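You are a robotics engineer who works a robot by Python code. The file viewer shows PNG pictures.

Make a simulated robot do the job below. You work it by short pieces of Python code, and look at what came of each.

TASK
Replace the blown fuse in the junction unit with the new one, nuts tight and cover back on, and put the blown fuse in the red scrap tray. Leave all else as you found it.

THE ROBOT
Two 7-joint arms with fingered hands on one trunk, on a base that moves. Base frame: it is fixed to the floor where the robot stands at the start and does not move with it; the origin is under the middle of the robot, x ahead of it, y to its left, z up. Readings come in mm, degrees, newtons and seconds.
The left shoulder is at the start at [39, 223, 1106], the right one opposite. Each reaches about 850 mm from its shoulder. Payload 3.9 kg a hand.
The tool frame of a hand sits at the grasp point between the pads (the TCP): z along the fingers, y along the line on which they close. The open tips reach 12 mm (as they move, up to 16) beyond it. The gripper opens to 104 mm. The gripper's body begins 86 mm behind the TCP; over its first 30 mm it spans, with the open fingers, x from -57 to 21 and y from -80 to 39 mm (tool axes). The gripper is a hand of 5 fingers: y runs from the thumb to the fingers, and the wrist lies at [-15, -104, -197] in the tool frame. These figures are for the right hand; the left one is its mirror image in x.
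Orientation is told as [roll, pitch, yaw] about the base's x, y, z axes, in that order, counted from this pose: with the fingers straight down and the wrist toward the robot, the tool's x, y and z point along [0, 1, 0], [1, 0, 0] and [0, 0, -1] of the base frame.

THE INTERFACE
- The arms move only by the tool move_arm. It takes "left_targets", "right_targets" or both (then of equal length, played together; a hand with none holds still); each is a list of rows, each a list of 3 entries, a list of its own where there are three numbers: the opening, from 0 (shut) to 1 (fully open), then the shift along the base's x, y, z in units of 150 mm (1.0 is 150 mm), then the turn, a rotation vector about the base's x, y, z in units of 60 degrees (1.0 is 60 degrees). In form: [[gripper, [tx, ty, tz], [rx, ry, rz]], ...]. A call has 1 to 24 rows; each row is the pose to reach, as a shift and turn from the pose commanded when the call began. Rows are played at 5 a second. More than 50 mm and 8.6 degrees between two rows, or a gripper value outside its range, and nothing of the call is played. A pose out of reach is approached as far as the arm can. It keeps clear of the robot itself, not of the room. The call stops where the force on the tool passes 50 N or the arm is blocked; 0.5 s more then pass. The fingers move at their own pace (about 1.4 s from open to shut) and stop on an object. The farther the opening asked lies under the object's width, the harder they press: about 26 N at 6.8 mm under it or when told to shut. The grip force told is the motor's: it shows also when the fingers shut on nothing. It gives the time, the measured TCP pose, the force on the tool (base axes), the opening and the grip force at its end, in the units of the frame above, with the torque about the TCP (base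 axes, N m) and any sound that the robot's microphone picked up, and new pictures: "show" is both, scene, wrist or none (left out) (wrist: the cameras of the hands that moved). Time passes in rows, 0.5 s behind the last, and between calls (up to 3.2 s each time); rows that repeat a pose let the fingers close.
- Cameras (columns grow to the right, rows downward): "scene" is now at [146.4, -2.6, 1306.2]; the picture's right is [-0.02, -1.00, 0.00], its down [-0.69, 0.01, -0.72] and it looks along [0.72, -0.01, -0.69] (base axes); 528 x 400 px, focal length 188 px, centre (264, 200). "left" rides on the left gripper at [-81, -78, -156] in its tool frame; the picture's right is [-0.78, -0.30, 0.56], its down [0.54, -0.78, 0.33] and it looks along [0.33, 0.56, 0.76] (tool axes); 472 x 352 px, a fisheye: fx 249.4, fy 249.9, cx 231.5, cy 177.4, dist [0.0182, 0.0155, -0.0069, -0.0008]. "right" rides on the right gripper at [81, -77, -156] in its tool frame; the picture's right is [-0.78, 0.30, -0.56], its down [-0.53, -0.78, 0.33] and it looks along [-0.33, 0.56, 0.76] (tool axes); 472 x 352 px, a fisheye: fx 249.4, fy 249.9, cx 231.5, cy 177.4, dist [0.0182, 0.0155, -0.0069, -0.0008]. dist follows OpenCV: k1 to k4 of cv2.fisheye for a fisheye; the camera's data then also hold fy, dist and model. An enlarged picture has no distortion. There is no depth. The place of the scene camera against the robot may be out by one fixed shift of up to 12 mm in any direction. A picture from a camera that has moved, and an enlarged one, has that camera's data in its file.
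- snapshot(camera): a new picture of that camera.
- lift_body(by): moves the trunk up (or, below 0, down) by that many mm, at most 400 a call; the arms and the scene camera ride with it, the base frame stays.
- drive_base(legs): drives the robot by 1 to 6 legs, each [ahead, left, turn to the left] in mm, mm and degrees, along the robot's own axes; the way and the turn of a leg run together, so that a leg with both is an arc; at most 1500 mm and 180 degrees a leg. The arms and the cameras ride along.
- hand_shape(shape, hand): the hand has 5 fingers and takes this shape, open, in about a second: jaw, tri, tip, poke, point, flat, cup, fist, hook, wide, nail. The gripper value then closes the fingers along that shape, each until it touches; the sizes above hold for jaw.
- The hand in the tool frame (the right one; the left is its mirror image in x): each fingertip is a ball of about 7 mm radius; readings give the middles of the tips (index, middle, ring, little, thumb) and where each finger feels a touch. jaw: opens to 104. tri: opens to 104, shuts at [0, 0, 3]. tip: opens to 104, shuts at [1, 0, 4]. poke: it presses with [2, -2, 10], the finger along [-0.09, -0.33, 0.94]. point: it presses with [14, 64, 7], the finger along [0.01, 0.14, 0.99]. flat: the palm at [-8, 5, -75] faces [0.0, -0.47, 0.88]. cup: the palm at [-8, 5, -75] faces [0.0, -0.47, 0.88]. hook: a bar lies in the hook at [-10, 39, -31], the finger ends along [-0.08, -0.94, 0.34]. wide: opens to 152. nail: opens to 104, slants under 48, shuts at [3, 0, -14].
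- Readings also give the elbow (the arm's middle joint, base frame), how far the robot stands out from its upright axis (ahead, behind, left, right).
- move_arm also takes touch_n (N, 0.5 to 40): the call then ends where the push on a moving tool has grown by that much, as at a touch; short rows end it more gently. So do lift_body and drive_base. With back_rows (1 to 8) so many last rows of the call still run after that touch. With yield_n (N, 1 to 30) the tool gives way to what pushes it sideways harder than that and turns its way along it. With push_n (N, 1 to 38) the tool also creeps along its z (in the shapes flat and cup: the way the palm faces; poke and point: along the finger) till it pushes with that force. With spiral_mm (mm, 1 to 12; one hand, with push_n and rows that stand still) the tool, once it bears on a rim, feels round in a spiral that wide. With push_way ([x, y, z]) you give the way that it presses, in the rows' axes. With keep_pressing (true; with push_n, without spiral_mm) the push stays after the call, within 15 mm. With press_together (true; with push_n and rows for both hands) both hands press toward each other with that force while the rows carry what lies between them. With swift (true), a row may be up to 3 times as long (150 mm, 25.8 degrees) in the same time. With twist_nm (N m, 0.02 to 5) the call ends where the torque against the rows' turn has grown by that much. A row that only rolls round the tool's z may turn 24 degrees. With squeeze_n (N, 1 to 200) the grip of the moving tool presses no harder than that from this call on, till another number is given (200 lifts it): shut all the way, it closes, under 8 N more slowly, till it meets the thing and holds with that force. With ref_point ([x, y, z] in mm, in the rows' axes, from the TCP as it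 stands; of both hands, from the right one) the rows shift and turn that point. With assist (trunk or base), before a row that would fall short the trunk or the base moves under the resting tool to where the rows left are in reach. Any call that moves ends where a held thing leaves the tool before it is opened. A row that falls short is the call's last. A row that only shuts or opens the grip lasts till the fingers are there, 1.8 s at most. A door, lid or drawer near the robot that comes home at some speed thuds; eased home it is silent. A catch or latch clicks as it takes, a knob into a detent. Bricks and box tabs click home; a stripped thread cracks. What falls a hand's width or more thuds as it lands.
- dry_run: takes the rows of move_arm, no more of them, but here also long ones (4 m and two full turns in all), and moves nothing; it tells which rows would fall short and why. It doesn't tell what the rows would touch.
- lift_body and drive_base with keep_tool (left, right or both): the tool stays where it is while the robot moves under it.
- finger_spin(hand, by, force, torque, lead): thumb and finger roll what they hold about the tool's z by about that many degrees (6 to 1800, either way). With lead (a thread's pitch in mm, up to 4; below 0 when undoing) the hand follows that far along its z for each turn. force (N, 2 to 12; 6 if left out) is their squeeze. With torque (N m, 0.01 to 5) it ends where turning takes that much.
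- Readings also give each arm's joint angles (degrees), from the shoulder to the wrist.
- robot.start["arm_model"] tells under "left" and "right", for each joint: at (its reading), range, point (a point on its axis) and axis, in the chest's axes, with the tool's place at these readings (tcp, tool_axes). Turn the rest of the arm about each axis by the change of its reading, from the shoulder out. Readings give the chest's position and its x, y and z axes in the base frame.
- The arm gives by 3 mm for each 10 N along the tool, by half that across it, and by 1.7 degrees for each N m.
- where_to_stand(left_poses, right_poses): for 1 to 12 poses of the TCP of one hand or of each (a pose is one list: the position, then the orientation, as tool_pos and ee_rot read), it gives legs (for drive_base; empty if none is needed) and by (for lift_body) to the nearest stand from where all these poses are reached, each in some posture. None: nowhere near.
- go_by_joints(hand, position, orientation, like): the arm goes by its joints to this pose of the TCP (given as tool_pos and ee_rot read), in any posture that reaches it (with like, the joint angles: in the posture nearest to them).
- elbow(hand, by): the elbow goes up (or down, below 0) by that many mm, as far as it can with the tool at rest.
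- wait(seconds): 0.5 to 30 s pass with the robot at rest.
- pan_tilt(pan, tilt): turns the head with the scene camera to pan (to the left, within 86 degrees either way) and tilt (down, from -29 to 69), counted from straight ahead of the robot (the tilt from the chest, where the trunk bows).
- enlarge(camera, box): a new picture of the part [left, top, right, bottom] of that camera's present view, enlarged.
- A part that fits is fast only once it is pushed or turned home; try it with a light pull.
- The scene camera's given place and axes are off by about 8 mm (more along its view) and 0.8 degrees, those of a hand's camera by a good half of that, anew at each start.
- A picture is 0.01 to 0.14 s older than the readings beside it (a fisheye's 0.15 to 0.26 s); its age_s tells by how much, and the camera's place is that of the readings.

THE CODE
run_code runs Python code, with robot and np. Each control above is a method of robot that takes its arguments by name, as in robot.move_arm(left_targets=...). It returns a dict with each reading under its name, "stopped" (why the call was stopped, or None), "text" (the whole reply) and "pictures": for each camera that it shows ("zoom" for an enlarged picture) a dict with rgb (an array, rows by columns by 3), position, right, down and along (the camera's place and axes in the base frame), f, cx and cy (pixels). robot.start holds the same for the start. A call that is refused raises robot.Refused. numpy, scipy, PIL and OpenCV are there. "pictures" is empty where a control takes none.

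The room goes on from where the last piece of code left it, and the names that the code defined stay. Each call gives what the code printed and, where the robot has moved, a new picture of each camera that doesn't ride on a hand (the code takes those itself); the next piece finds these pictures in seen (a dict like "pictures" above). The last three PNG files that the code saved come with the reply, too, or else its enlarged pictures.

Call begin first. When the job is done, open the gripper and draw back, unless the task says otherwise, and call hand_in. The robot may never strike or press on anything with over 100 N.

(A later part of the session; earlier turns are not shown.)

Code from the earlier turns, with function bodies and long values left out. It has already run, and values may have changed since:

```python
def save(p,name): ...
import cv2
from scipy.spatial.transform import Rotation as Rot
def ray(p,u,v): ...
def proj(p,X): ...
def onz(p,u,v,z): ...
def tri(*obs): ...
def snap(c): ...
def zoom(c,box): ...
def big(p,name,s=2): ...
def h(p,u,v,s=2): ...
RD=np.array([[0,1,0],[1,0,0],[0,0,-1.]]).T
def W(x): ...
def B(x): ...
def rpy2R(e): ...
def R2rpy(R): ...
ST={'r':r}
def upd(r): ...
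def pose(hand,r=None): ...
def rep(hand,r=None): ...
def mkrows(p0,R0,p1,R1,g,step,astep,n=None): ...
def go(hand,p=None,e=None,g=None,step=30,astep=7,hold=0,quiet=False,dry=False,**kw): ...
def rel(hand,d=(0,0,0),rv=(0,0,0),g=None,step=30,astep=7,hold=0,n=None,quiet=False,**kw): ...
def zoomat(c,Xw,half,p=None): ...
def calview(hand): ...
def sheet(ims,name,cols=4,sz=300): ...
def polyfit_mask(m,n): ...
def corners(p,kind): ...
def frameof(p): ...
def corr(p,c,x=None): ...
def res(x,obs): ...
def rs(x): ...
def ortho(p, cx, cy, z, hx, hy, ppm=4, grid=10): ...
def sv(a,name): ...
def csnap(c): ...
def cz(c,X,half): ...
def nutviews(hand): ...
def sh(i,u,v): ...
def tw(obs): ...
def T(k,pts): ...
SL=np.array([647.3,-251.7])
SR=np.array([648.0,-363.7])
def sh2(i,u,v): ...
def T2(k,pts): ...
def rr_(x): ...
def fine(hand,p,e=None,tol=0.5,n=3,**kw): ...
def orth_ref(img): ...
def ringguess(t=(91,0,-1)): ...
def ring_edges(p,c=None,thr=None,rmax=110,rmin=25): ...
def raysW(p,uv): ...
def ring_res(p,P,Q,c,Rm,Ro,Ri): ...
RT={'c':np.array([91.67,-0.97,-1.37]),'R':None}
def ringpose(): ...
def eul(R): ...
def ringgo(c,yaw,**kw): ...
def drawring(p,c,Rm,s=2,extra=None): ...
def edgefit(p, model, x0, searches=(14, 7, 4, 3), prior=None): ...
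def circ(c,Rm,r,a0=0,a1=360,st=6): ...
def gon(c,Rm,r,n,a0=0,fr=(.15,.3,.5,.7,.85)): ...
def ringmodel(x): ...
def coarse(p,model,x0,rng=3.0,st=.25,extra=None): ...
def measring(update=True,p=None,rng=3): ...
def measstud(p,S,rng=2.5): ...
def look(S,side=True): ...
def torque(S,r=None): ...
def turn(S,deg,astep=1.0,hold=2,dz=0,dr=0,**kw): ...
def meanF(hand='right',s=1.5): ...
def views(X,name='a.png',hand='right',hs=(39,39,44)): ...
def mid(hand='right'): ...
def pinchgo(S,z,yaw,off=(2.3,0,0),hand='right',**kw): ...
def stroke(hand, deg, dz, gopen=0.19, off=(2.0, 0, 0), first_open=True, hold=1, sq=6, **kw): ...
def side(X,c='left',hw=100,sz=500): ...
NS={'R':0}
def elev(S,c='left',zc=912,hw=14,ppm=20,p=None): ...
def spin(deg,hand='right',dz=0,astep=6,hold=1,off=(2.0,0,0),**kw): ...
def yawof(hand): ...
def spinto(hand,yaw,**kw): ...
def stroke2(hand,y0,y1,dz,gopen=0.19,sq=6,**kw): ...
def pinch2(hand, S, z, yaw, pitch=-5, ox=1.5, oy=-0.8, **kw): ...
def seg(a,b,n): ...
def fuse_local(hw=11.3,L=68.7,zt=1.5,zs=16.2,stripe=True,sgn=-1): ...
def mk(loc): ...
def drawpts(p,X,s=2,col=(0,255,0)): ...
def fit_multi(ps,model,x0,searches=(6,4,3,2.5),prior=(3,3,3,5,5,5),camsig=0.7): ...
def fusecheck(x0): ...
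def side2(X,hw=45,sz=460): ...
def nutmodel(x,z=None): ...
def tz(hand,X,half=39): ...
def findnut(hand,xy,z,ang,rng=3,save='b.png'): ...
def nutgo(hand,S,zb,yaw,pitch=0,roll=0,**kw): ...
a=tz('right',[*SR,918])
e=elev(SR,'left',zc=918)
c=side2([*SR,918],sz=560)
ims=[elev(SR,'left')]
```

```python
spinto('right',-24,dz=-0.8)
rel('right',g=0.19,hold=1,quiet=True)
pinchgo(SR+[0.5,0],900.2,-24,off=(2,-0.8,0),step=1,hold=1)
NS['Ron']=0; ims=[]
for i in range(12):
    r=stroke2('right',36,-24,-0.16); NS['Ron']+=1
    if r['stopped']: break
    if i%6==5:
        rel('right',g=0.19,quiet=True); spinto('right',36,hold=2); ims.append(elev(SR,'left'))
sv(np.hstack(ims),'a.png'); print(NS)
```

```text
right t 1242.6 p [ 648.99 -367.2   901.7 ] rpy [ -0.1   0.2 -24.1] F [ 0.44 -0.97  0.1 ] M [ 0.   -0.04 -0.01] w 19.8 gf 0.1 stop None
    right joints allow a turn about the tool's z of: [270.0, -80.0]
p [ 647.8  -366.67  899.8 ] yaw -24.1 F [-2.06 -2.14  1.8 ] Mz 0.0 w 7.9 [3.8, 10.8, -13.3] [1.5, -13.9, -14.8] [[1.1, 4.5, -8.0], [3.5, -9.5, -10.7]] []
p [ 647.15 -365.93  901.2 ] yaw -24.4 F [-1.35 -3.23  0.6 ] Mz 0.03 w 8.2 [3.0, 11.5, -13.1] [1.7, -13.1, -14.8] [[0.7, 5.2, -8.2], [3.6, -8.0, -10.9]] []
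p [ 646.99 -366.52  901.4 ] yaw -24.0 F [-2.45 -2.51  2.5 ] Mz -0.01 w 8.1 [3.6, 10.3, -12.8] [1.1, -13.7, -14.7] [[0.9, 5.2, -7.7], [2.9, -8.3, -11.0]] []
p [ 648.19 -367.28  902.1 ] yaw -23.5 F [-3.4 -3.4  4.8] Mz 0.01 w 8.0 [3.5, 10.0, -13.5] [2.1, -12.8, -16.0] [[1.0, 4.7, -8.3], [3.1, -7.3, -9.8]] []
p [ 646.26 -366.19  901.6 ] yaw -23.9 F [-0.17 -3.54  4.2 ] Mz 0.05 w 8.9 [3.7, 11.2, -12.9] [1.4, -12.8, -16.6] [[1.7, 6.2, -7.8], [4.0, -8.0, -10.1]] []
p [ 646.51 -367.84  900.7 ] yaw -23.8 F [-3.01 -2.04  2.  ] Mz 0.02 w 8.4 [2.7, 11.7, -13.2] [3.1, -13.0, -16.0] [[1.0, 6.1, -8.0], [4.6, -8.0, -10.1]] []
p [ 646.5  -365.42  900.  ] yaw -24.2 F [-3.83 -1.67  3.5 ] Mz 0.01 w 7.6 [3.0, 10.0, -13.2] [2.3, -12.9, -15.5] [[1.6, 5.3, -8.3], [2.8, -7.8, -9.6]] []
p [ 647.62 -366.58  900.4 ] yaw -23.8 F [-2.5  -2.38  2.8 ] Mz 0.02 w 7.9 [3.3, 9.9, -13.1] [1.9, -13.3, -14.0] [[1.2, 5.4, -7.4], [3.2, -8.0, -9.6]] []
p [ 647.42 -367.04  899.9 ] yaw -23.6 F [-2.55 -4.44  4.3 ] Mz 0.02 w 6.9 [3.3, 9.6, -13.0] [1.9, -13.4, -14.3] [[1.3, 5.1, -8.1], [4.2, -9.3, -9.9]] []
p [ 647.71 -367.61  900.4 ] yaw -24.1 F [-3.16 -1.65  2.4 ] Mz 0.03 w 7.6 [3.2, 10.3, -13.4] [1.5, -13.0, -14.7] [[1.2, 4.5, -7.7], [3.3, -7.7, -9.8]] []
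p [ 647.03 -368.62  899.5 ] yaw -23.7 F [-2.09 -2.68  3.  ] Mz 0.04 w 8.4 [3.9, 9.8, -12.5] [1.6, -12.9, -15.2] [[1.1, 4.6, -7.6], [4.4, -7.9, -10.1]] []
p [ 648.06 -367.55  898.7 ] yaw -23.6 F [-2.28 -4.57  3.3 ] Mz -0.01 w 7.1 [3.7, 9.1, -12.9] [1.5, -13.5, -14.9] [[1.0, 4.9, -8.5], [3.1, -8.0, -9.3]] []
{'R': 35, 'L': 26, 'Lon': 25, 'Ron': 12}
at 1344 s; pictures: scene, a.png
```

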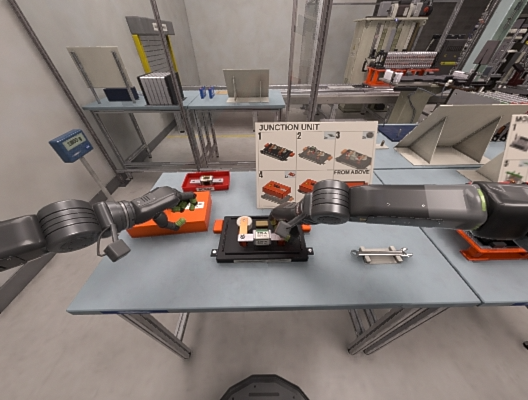

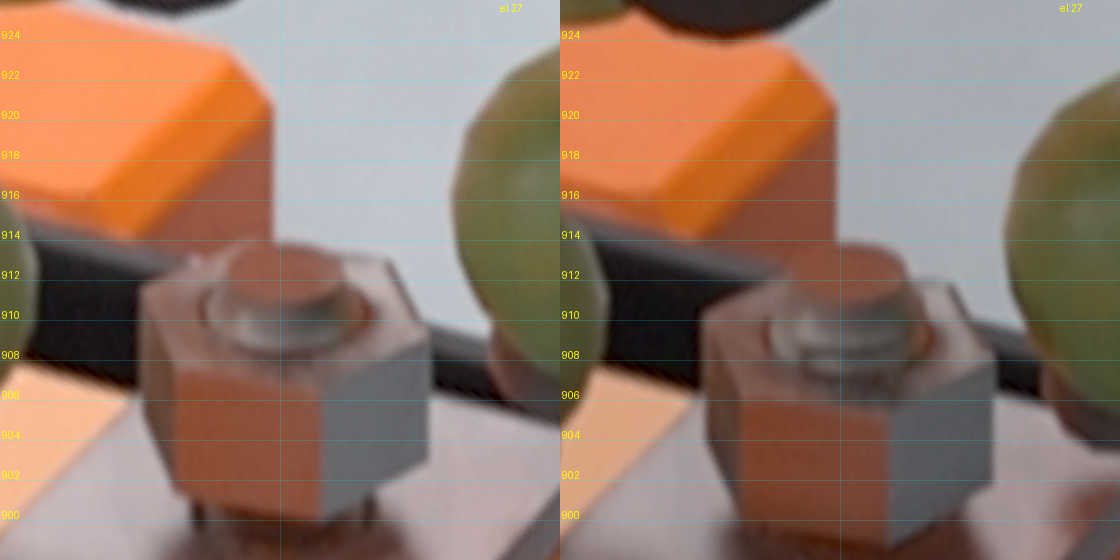

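```python
rel('right',[-0.7,-0.8,-0.3],hold=1,quiet=True)
ims=[]
for i in range(13):
    r=stroke2('right',36,-24,-0.12 if i<8 else 0,sq=6 if i<9 else 9,hold=3); NS['Ron']+=1
    if r['stopped']: break
    if i>=7:
        rel('right',g=0.19,quiet=True); spinto('right',36,hold=2); ims.append(elev(SR,'left',zc=908))
sheet(ims,'a.png',3,500); print(NS)
```

```text
p [ 647.27 -366.64  899.3 ] yaw -24.2 F [-2.39 -0.68  3.2 ] Mz 0.03 w 8.6 [2.8, 11.5, -13.4] [2.3, -13.1, -16.0] [[1.6, 6.9, -8.9], [3.7, -8.3, -11.3]] []
p [ 646.6  -367.88  898.8 ] yaw -24.3 F [-1.07 -2.37  3.3 ] Mz 0.0 w 7.7 [3.9, 10.8, -13.0] [2.0, -12.6, -16.4] [[1.0, 5.3, -8.7], [3.9, -7.0, -10.2]] []
p [ 647.49 -367.84  899.8 ] yaw -24.1 F [-0.76 -2.4   4.3 ] Mz 0.02 w 7.9 [3.6, 11.3, -12.0] [1.6, -13.6, -14.4] [[2.7, 6.5, -8.4], [4.5, -7.6, -10.7]] []
p [ 646.65 -368.01  898.1 ] yaw -24.1 F [-1.69 -2.53  3.2 ] Mz 0.04 w 9.2 [3.1, 10.6, -13.8] [2.6, -12.3, -15.7] [[2.2, 6.0, -8.3], [3.6, -7.5, -9.8]] []
p [ 647.31 -366.55  899.3 ] yaw -23.9 F [-3.2  -1.74  3.6 ] Mz 0.02 w 9.0 [3.6, 10.6, -13.4] [2.1, -13.4, -15.8] [[2.0, 6.6, -8.5], [3.8, -7.8, -10.0]] []
p [ 646.94 -368.58  898.2 ] yaw -23.7 F [-2.04 -2.81  4.4 ] Mz 0.03 w 8.9 [4.8, 11.1, -12.9] [2.0, -13.2, -15.8] [[2.1, 5.8, -7.1], [4.8, -7.9, -9.8]] []
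p [ 647.65 -368.46  899.2 ] yaw -23.8 F [-2.21 -2.95  1.1 ] Mz 0.01 w 7.8 [2.3, 9.9, -12.1] [2.3, -13.2, -16.5] [[2.3, 5.1, -9.2], [4.0, -8.1, -10.0]] []
p [ 645.31 -367.08  898.4 ] yaw -23.9 F [-2.71 -1.63  4.  ] Mz 0.02 w 7.7 [3.9, 10.2, -13.0] [1.2, -13.2, -15.8] [[1.7, 5.2, -8.2], [4.9, -7.7, -8.6]] []
p [ 647.82 -367.11  898.9 ] yaw -24.2 F [-3.23 -2.05  3.5 ] Mz 0.0 w 8.8 [3.2, 11.3, -12.7] [2.0, -12.6, -15.6] [[0.4, 5.6, -7.4], [3.6, -8.6, -9.7]] []
p [ 646.48 -368.15  899.  ] yaw -24.1 F [-2.23 -2.5   2.2 ] Mz 0.03 w 7.2 [3.1, 9.2, -13.5] [2.6, -13.4, -15.5] [[0.8, 5.3, -8.3], [3.8, -8.2, -9.4]] []
p [ 646.59 -366.45  899.3 ] yaw -23.7 F [-1.44 -4.4   4.1 ] Mz 0.06 w 7.1 [4.8, 10.2, -13.4] [1.1, -13.3, -15.3] [[2.7, 5.1, -8.8], [4.0, -7.7, -8.6]] []
p [ 647.03 -367.41  898.3 ] yaw -23.9 F [-1.28 -3.81  4.1 ] Mz 0.08 w 7.6 [3.2, 10.0, -12.6] [0.8, -12.8, -14.7] [[1.7, 5.8, -7.7], [5.4, -8.8, -8.5]] []
p [ 647.44 -367.71  898.9 ] yaw -23.7 F [-1.08 -3.35  2.3 ] Mz 0.04 w 6.9 [4.8, 10.1, -12.3] [1.0, -14.3, -15.2] [[1.7, 4.0, -7.2], [0.5, -8.7, -7.9]] []
{'R': 35, 'L': 26, 'Lon': 25, 'Ron': 25}
at 1451 s; pictures: scene, a.png
```

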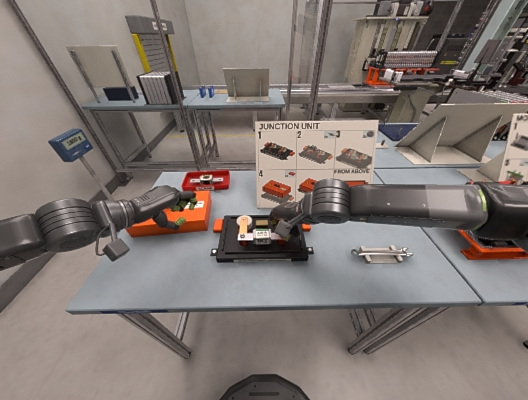

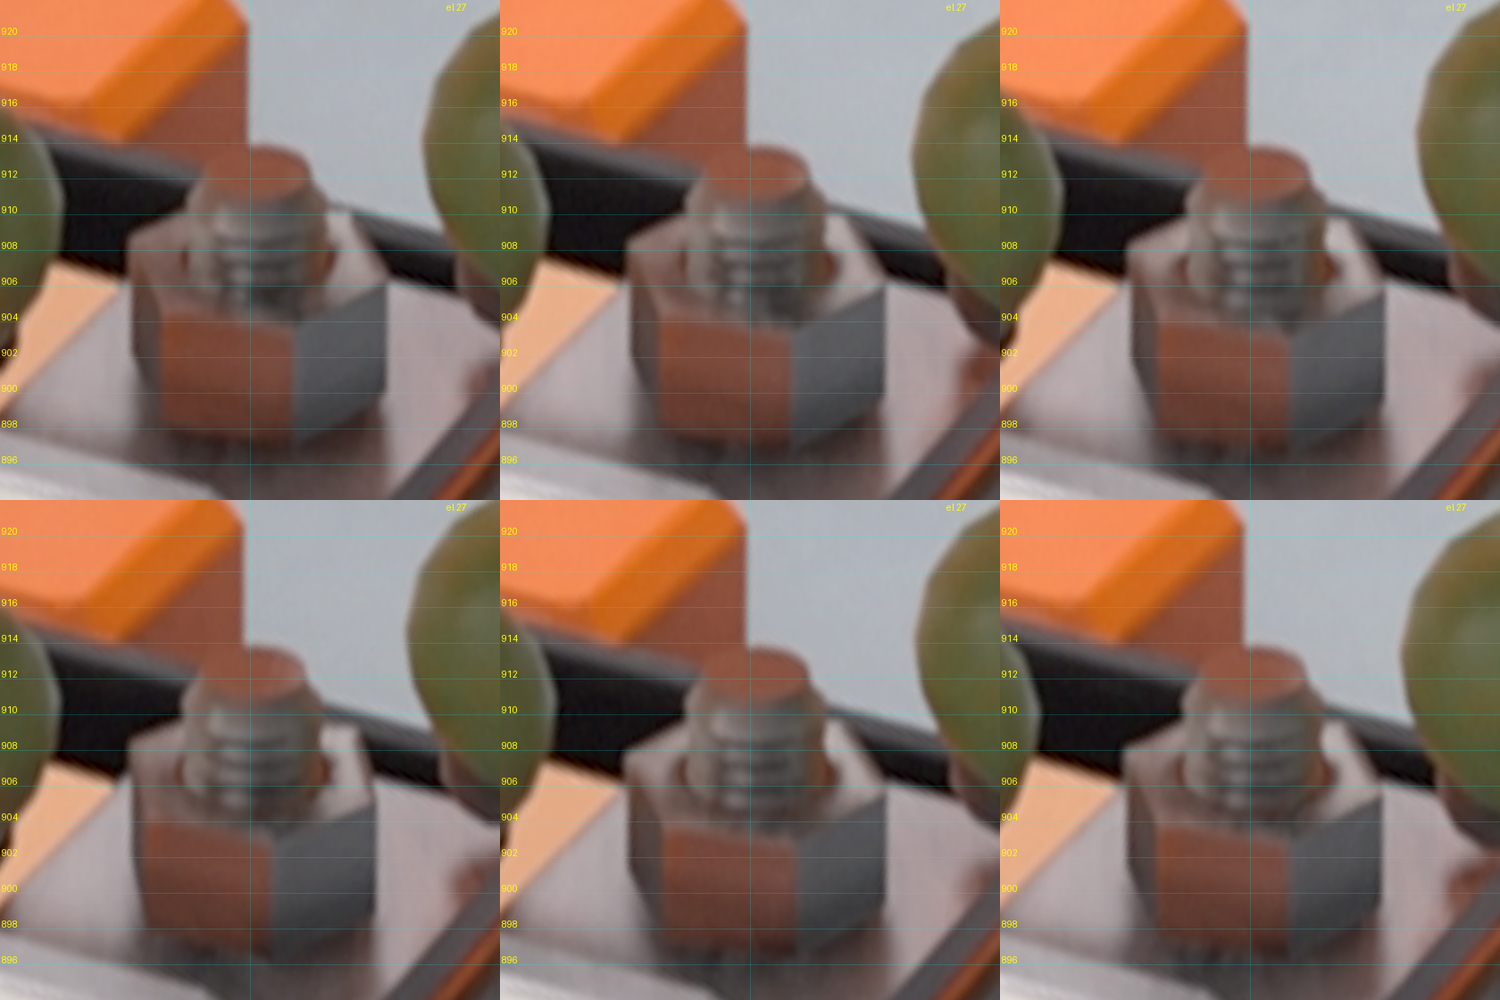

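```python
rel('right',[0,0,50],step=8,quiet=True)
go('right',[650,-410,975],[0,15,10],step=15,quiet=True); upd(robot.wait(seconds=.5))
def nutang(hand,S,a0,z=908.3):
    p=cz(hand,[*S,z],39); m=lambda x:gon(np.r_[x[0],x[1],z],np.eye(3),7.45,6,a0=x[2],fr=(.12,.25,.38,.5,.62,.75,.88))
    best=None
    for a in ([a0] if a0 is not None else range(0,60,10)):
        x=coarse(p,m,[*S,a],2.5,.3); x,q=edgefit(p,m,x,(6,4,3,2.5))
        if best is None or q>best[1]: best=(x,q)
    x,q=best; print('nut',x,'q %.2f'%q); return x,ortho(p,x[0],x[1],z,12,12,20,5)
xr,o1=nutang('right',SR,None); xl,o2=nutang('right',SL,None)
sv(np.hstack([o2,o1]),'a.png')
r=upd(robot.hand_shape(shape='tri',hand='right'))
go('right',[611.3,-663,940],[0,0,-0.5],g=0.33,step=20)
go('right',[611.3,-663,892],[0,0,-0.5],step=10,hold=2,quiet=True); upd(robot.wait(seconds=.5))
p=tz('right',[612,-620,871],110); sv(ortho(p,610,-650,871,35,100,6,10),'b.png')
```

```text
nut [ 649.28 -363.83   12.49] q 0.74
nut [ 648.39 -251.79   39.52] q 0.74
right t 1459.9 p [ 610.69 -662.94  939.7 ] rpy [-0.3 -0.2 -0.5] F [ 0.14 -0.17  0.4 ] M [ 0.02 -0.04 -0.02] w 35.9 gf 0.1 stop None
    right joints allow a turn about the tool's z of: [320.0, -20.0]
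at 1462 s; pictures: scene, a.png, b.png
```

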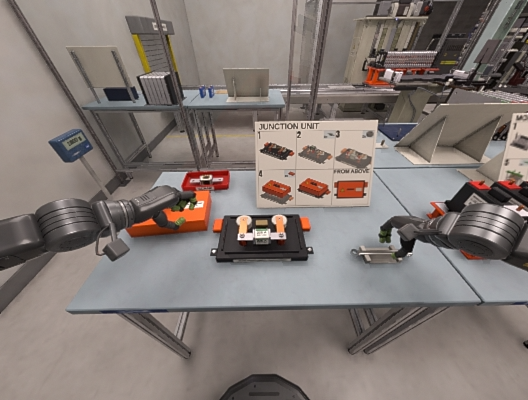

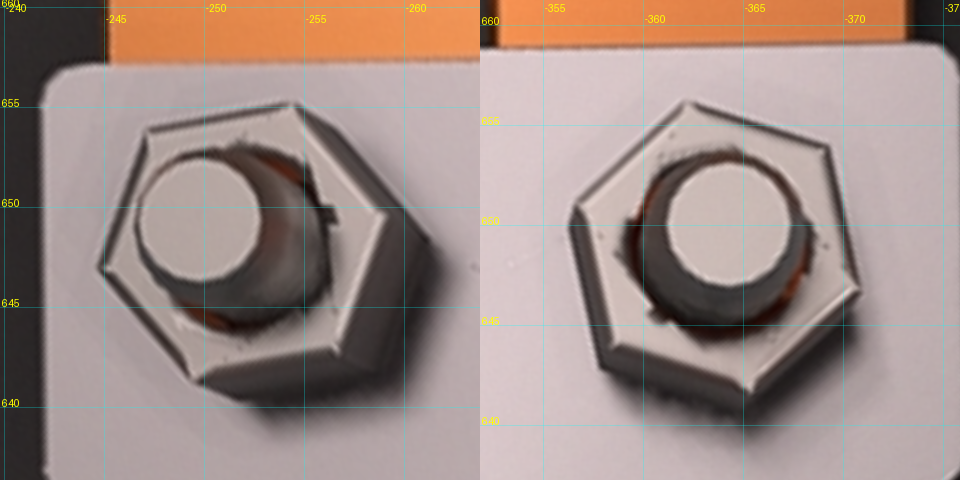

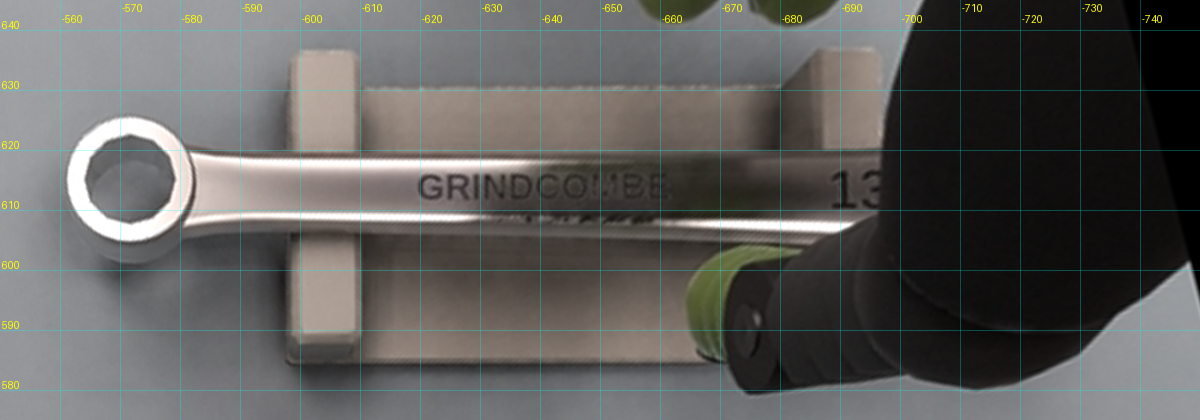

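```python
go('right',[612.2,-663,871.8],[0,0,-0.5],step=3,touch_n=3,hold=1)
rel('right',g=0.17,quiet=True,squeeze_n=200)
rel('right',g=0.0,hold=2); print(ST['r']['right_fingertips'])
rel('right',[0,0,25],step=4,hold=2,quiet=True)
RT['c']=np.array([91.5,0,-1.5]); RT['R']=RD.T@Rot.from_euler('ZXY',[0.5,-.5,2],degrees=True).as_matrix()
def measring(update=True,p=None,rng=3):
    c0,R0=ringpose(); p=p or tz('right',c0,39)
    x=coarse(p,ringmodel,np.r_[c0,eul(R0)],rng)
    x,q=edgefit(p,ringmodel,x,(6,4,3,2.5),prior=[5,5,5,5,5,5])
    p_,R_=pose('right'); ct=R_.T@(x[:3]-p_); Rt=R_.T@Rot.from_euler('ZXY',x[3:6],degrees=True).as_matrix()
    print('ring',x,'inl %.2f'%q,'tool',ct,'rel',eul(RD@Rt))
    if update and q>.82: RT['c'],RT['R']=ct,Rt
    return p,x
upd(robot.wait(seconds=.5)); p,x=measring(rng=5); c,Rm=ringpose(); sv(drawring(p,c,Rm,2),'a.png')
```

```text
right t 1463.7 p [ 611.82 -661.92  870.6 ] rpy [ 0.2  0.5 -0.4] F [-0.69 -0.56  0.4 ] M [0.   0.01 0.02] w 35.9 gf 0.1 stop None
    right joints allow a turn about the tool's z of: [320.0, -20.0]
right t 1466.4 p [ 611.59 -661.92  871.1 ] rpy [ 0.2  0.5 -0.4] F [-0.03 -0.31  0.6 ] M [ 0.   -0.01 -0.02] w 11.9 gf 25.9 stop None
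    right_touch: [[9.0, 7.0, 2.9], [-8.6, 6.9, 2.9], -, -, [0.1, -6.0, 1.4]]
    right joints allow a turn about the tool's z of: [320.0, -20.0]
[[9.6, 12.7, 2.7], [-8.8, 11.9, 2.7], [-24.9, -3.6, -65.7], [-37.6, -4.7, -69.3], [0.7, -11.1, 1.5]]
ring [ 618.56 -571.44  898.47   -0.9    -0.71    5.33] inl 0.94 tool [91.39  4.62 -2.15] rel [-0.51 -0.8   4.83]
at 1469 s; pictures: scene, a.png
```

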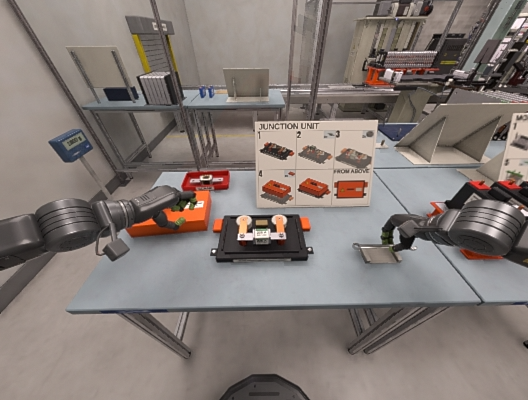

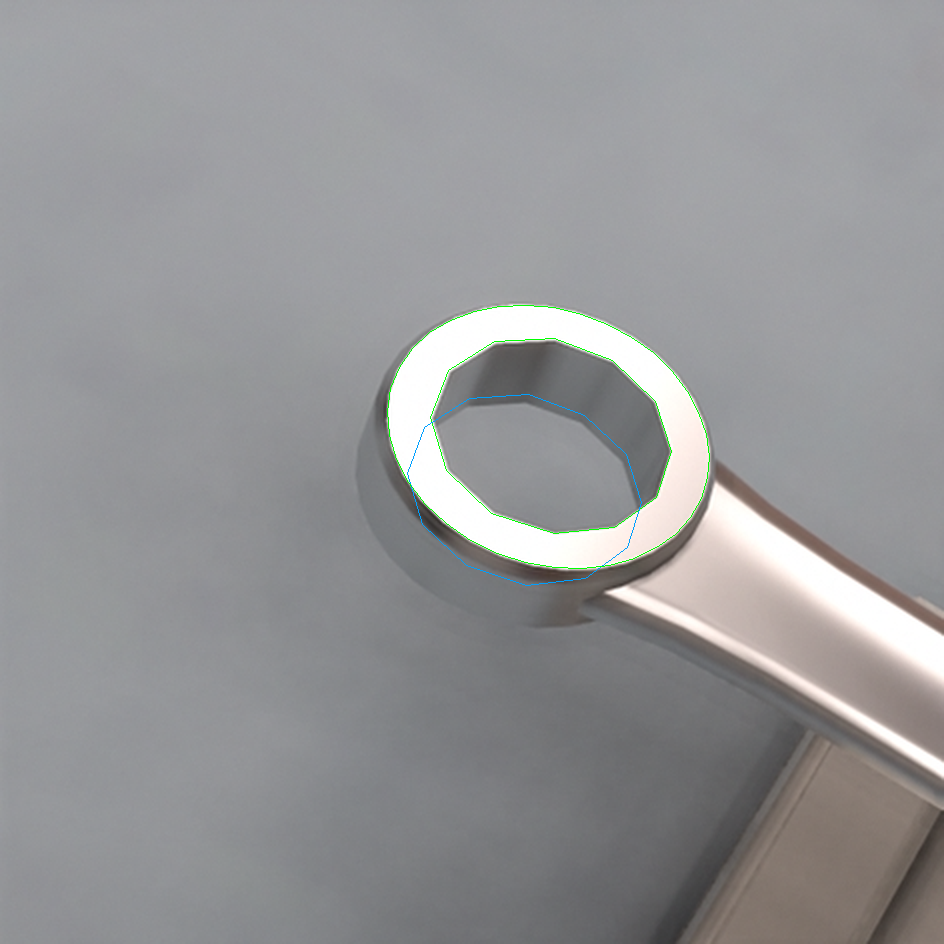

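```python
rel('right',[0,0,50],step=12,quiet=True)
ringgo([*SR,945],12.5,step=15,astep=4,quiet=True)
ringgo([*SR,930],12.5,step=5,hold=1,quiet=True)
upd(robot.wait(seconds=.5)); p,x=measring()
ringgo([*SR,922],12.5,step=2,hold=2,touch_n=2.5)
x,s_=look(SR)
```

```text
ring [ 648.59 -360.66  927.57   12.06   -1.22   -1.56] inl 0.97 tool [92.2   5.71  1.02] rel [-0.84 -2.    3.13]
right t 1477.5 p [ 664.76 -455.96  918.1 ] rpy [ 2.  -3.2 13.4] F [ 0.52 -0.78 -0.8 ] M [ 0.01 -0.03  0.03] w 11.8 gf 26.2 stop None
    right_touch: [[7.7, 7.0, 2.5], [-6.8, 7.3, 2.4], -, -, [1.1, -7.5, 2.5]]
    right joints allow a turn about the tool's z of: [310.0, -30.0]
ring [ 649.13 -364.67  921.02   12.24   -0.28   -0.06] inl 0.97 tool [92.25  6.19  0.84] rel [-1.14 -2.34  3.1 ]
stud [ 650.22 -364.18] inl 0.73
offset [-1.08 -0.49]
at 1478 s; pictures: scene, a.png, b.png
```

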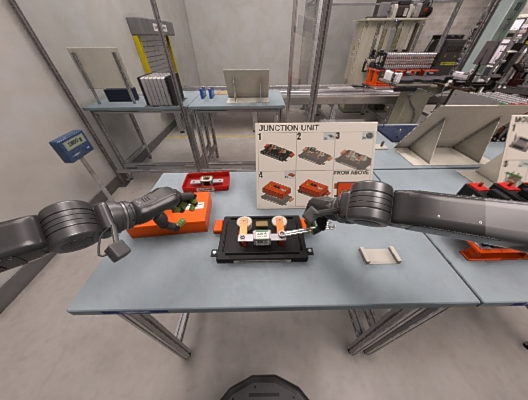

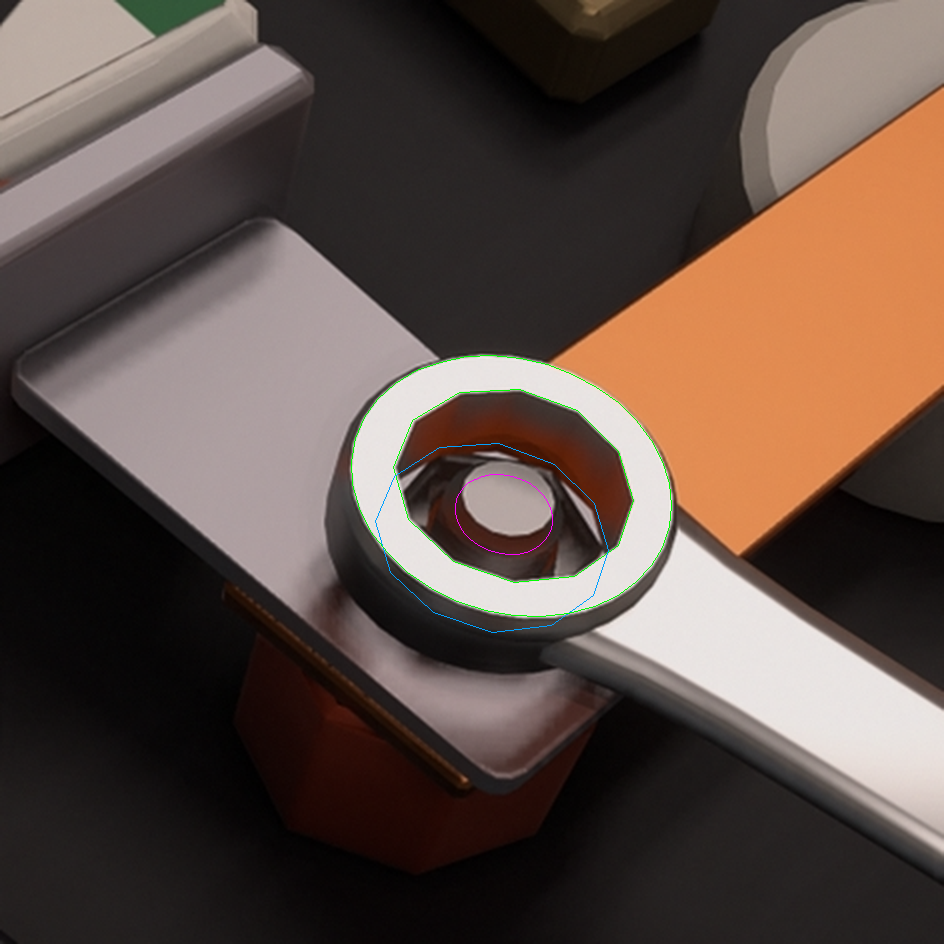

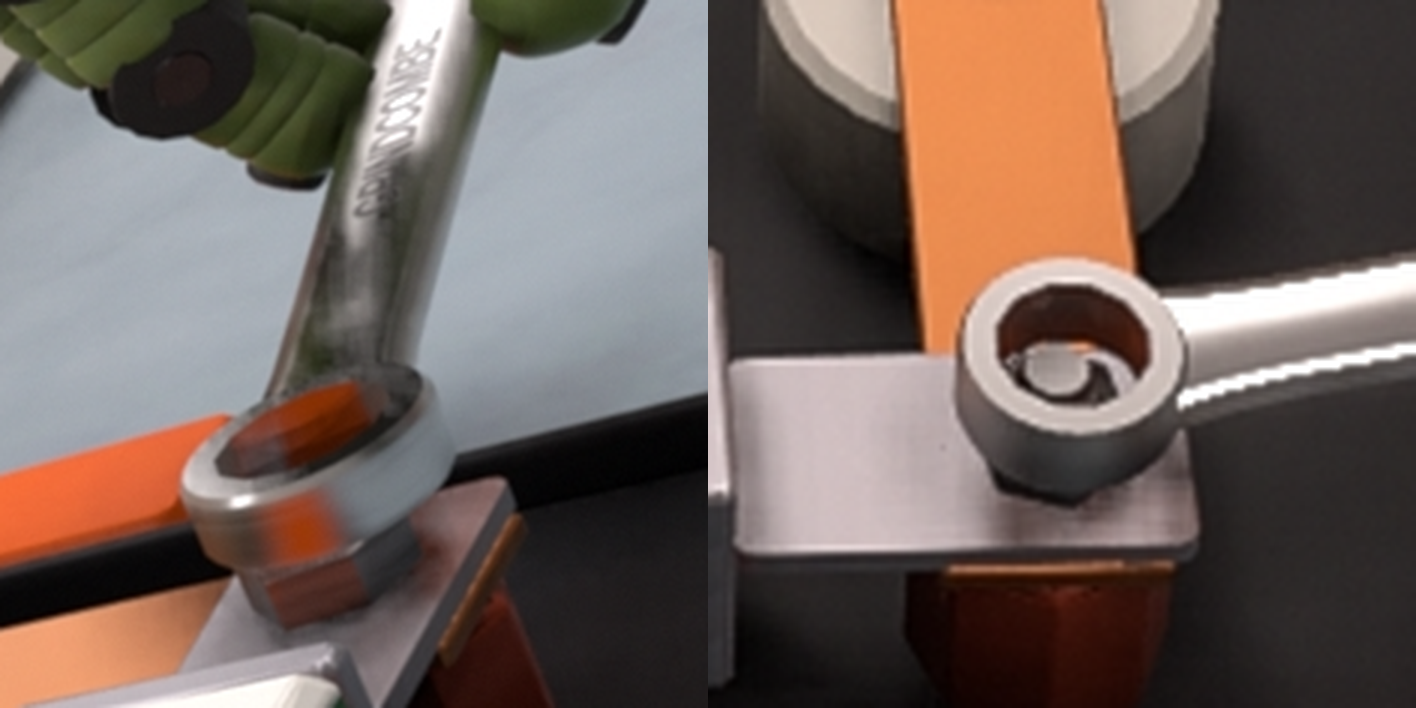

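```python
rel('right',[1.3,0.9,0],step=0.6,hold=2,quiet=True)
rel('right',[0,0,-7],step=0.7,touch_n=3,hold=1)
x,s_=look(SR)
```

```text
right t 1479.5 p [ 664.1 -455.   918.3] rpy [ 2.  -3.2 13.4] F [-0.47  0.65  0.  ] M [-0.03 -0.01  0.01] w 0.3 gf 15.9 stop stopped in row 5 (right hand): the held thing left the tool; the commanded pose is now the measured one
    right joints allow a turn about the tool's z of: [310.0, -30.0]
    stopped in row 5 (right hand): the held thing left the tool; the commanded pose is now the measured one
right t 1482.2 p [ 663.92 -453.93  911.7 ] rpy [ 2.  -3.2 13.4] F [ 0.25 -0.66 -0.2 ] M [-0.   -0.01  0.02] w 0.3 gf 26.2 stop None
    right joints allow a turn about the tool's z of: [310.0, -30.0]
ring [ 650.68 -361.69  904.54   11.04    9.31   -3.45] inl 0.74 tool [92.53  8.01 10.85] rel [-2.86  7.17 -0.32]
stud [ 649.84 -362.08] inl 0.67
offset [0.85 0.39]
at 1483 s; pictures: scene, a.png, b.png
```

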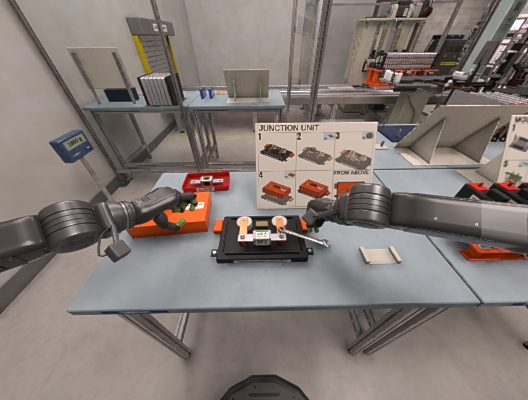

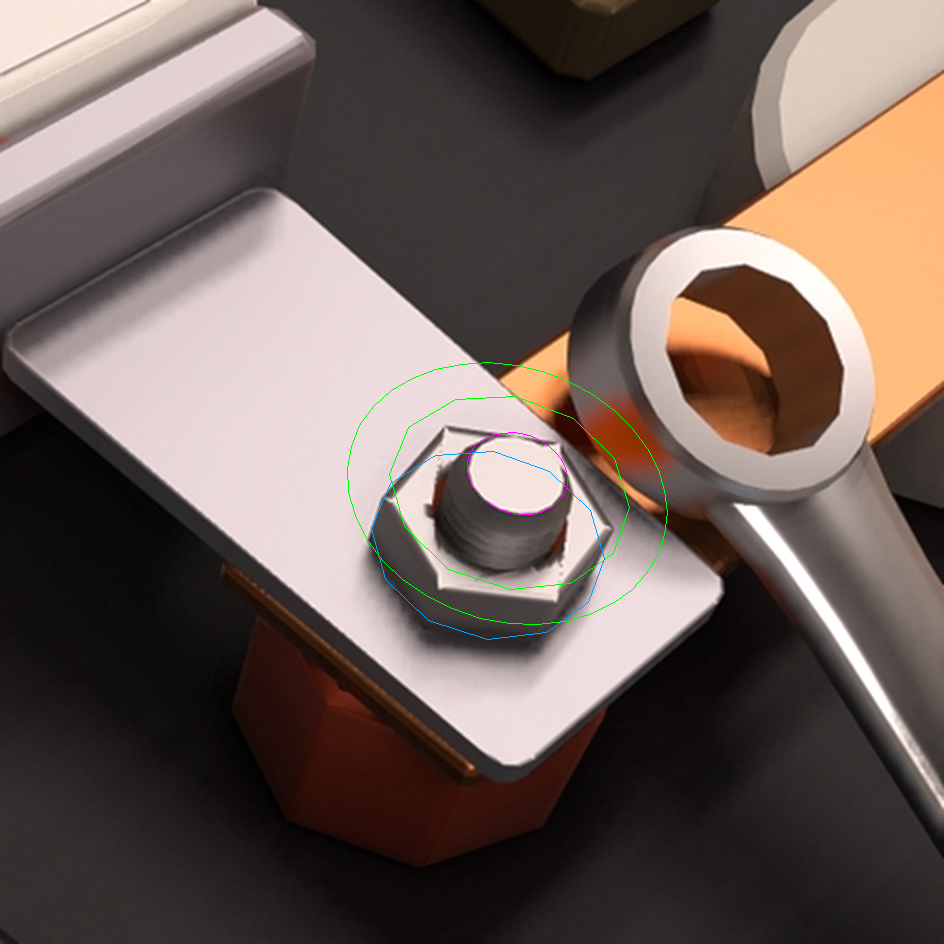

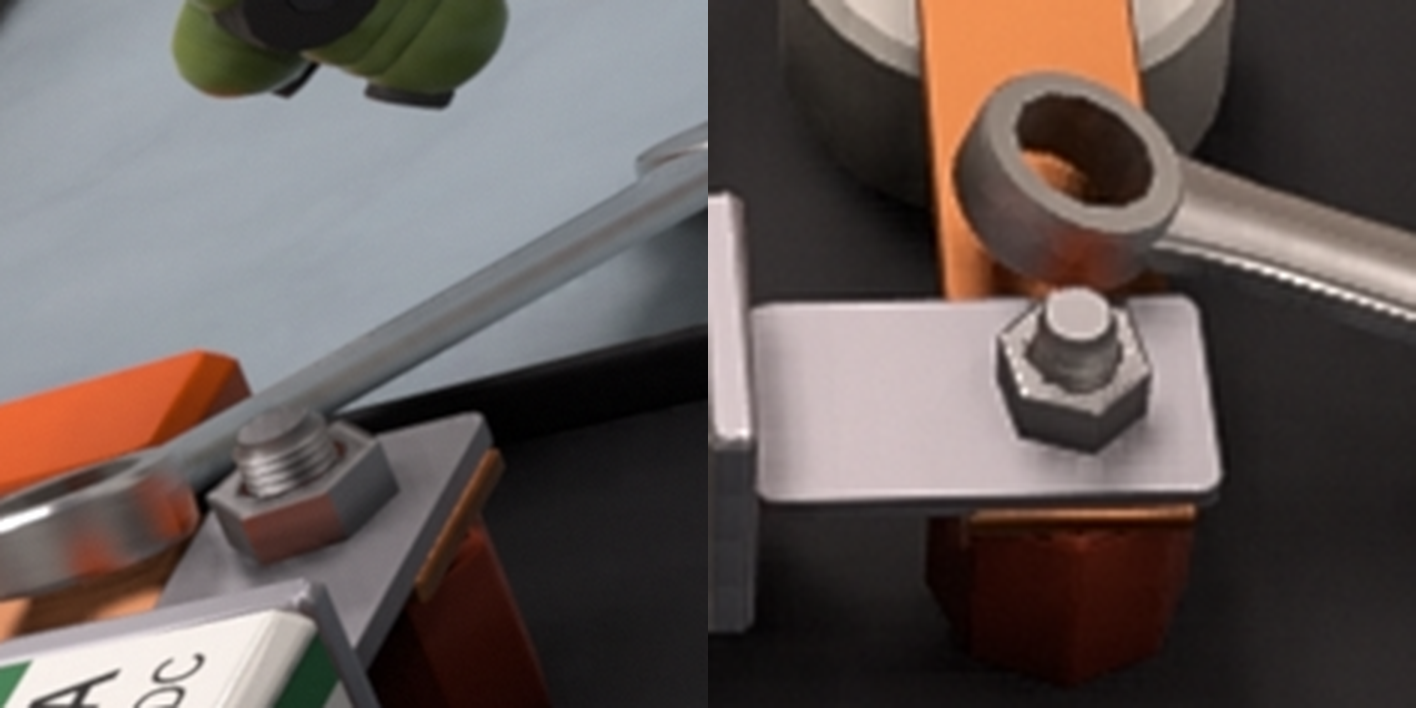

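```python
rel('right',[0,0,40],step=10,quiet=True)
go('right',[630,-530,975],[0,10,0],g=0.33,step=15,quiet=True); upd(robot.wait(seconds=1))
C0=np.array([640,-440,880.])
VA=cz('right',C0,115); VB=cz('scene',C0,48); VC=cz('left',C0,60)
big(VA,'a.png');big(VB,'b.png');big(VC,'c.png')
```

```text
at 1490 s; pictures: scene, a.png, b.png, c.png
```

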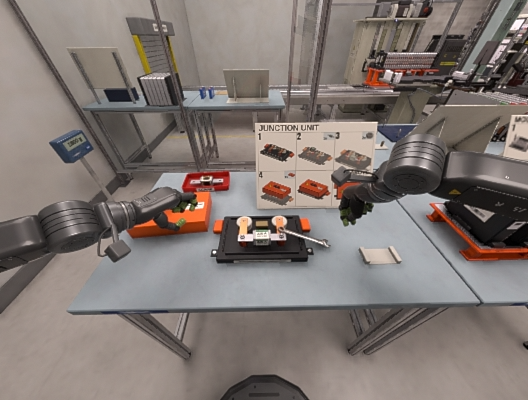

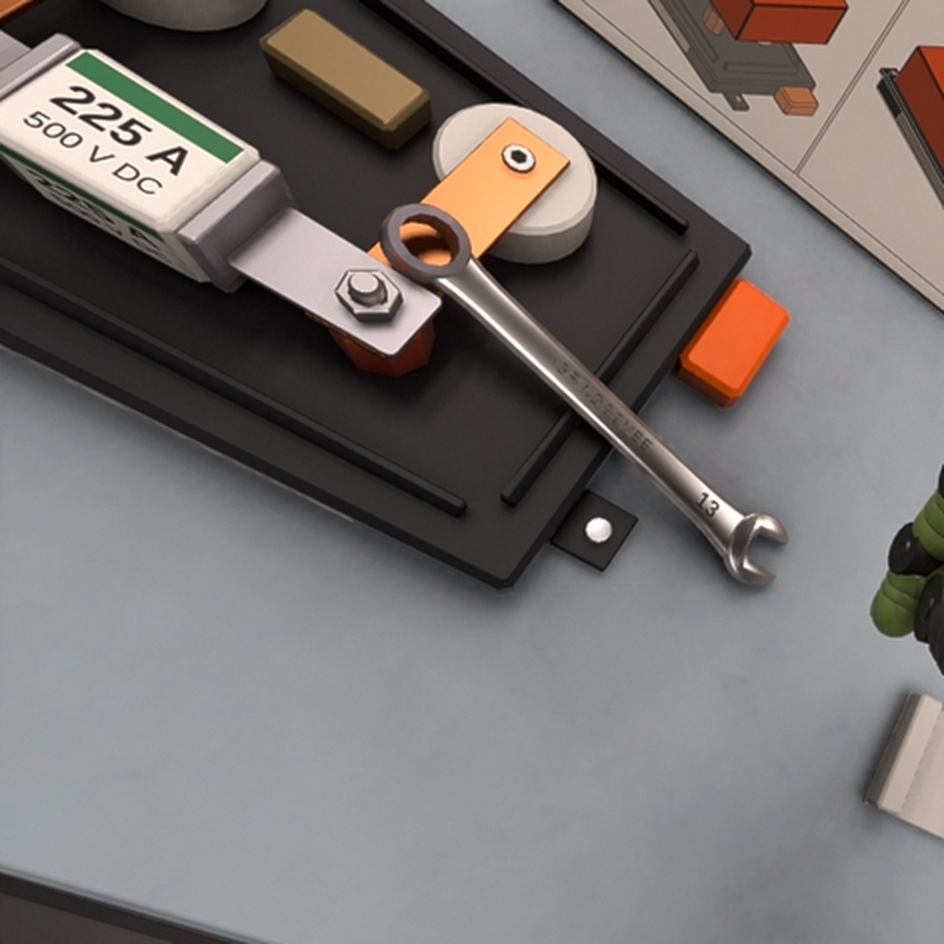

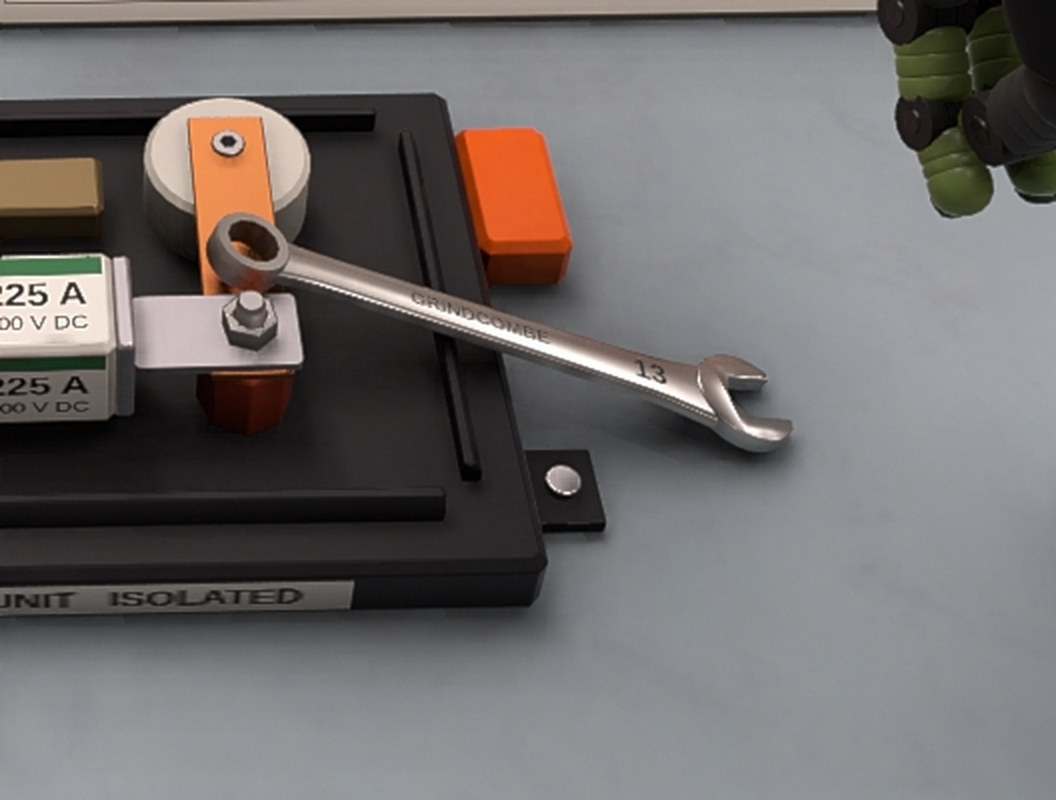

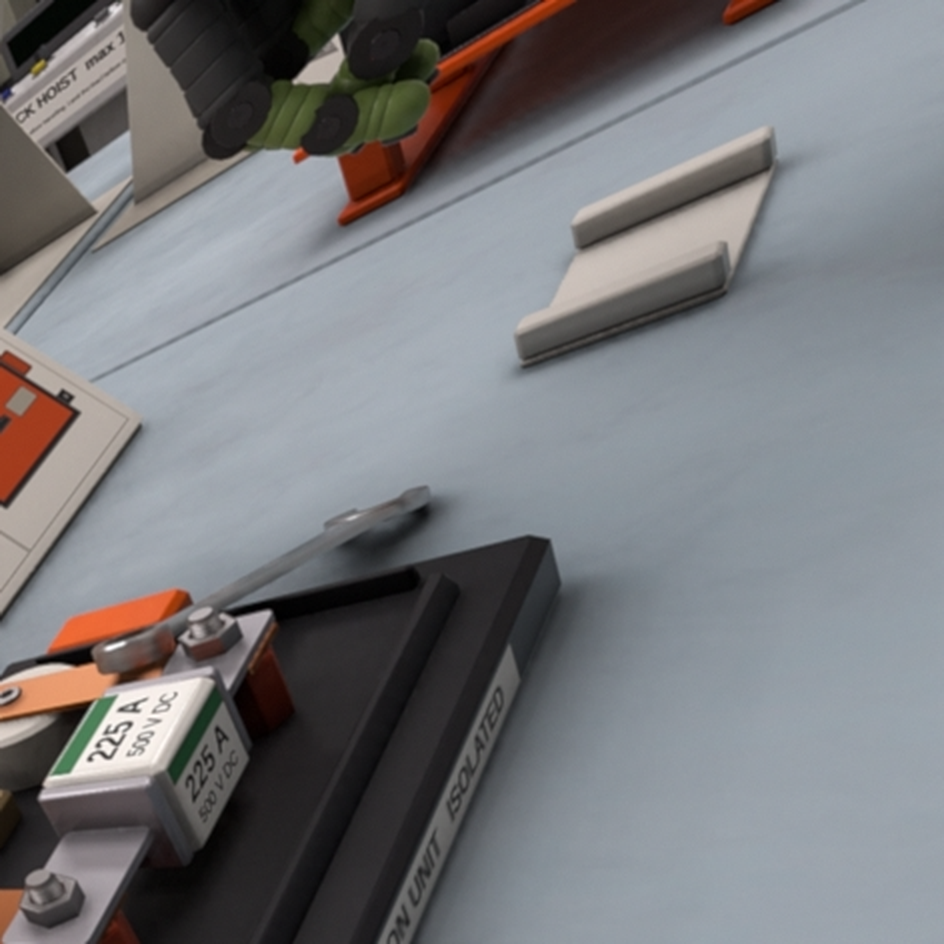

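```python
import inspect
for nm,(a,b) in dict(ring=((428,240),(254,241)),G=((562,369),(418,298)),E=((645,446),(543,337)),n13=((707,505),(650,371)),notch=((752,548),(730,398))).items():
    print(nm, tw([h(VA,*a),h(VB,*b)]))
print(pose('right'),pose('left'))
```

```text
ring (array([ 668.98, -366.85,  912.48]), [0.1, 0.1])
G (array([ 663.49, -412.2 ,  894.24]), [0.2, 0.2])
E (array([ 659.29, -447.04,  882.19]), [0.2, 0.2])
n13 (array([ 655.35, -477.48,  871.54]), [0.3, 0.3])
notch (array([ 652.7 , -501.84,  861.79]), [0.5, 0.5])
(array([ 628.24, -529.55,  974.7 ]), array([[-0.  ,  0.98, -0.18],
       [ 1.  , -0.  , -0.  ],
       [-0.  , -0.18, -0.98]])) (array([ 661.7 , -117.18,  975.  ]), array([[ 0.64,  0.66,  0.39],
       [ 0.77, -0.55, -0.32],
       [ 0.  ,  0.51, -0.86]]))
at 1490 s; pictures: none, as the robot has not moved
```

```python
upd(robot.wait(seconds=.5))
pr=csnap('right'); ps=csnap('scene'); pl=csnap('left')
big(pr,'a.png'); big(cz('scene',np.array([660,-440,885.]),130),'b.png',2); big(cz('right',np.array([660,-440,885.]),110),'c.png',2)
print(ST['r']['text'])
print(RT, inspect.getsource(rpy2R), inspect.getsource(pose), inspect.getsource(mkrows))
```

```text
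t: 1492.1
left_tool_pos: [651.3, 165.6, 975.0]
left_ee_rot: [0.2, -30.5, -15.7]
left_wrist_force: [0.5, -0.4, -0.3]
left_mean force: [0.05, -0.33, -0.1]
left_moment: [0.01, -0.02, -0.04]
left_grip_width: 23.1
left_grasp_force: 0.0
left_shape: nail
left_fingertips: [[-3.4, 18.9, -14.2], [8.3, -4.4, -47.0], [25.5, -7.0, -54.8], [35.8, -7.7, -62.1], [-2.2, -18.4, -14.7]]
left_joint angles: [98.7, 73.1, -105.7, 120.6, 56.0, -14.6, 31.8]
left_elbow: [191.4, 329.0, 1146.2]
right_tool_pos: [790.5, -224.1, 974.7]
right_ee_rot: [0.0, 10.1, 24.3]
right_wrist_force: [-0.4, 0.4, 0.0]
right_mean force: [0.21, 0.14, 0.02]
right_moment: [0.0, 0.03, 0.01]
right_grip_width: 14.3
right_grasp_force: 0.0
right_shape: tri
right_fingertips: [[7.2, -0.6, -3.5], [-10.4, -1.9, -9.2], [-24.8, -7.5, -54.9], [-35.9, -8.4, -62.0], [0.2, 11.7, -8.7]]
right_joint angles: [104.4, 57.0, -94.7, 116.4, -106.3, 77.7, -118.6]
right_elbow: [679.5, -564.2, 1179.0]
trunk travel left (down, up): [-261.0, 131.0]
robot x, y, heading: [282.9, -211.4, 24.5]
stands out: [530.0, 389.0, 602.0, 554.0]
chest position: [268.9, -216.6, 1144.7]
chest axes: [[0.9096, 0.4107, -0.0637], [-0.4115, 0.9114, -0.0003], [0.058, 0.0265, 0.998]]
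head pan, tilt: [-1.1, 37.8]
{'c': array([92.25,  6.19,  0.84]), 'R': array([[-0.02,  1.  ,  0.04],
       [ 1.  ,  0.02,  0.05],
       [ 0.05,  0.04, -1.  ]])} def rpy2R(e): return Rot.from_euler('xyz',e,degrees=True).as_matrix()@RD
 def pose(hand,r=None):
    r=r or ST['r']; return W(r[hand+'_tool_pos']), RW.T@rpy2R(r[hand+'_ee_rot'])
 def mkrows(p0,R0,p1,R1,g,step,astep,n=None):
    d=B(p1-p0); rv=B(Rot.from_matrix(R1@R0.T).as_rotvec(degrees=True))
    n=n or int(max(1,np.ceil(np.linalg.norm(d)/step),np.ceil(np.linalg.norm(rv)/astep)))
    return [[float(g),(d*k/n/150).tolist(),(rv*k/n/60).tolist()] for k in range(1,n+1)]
at 1496 s; pictures: scene, a.png, b.png, c.png
```

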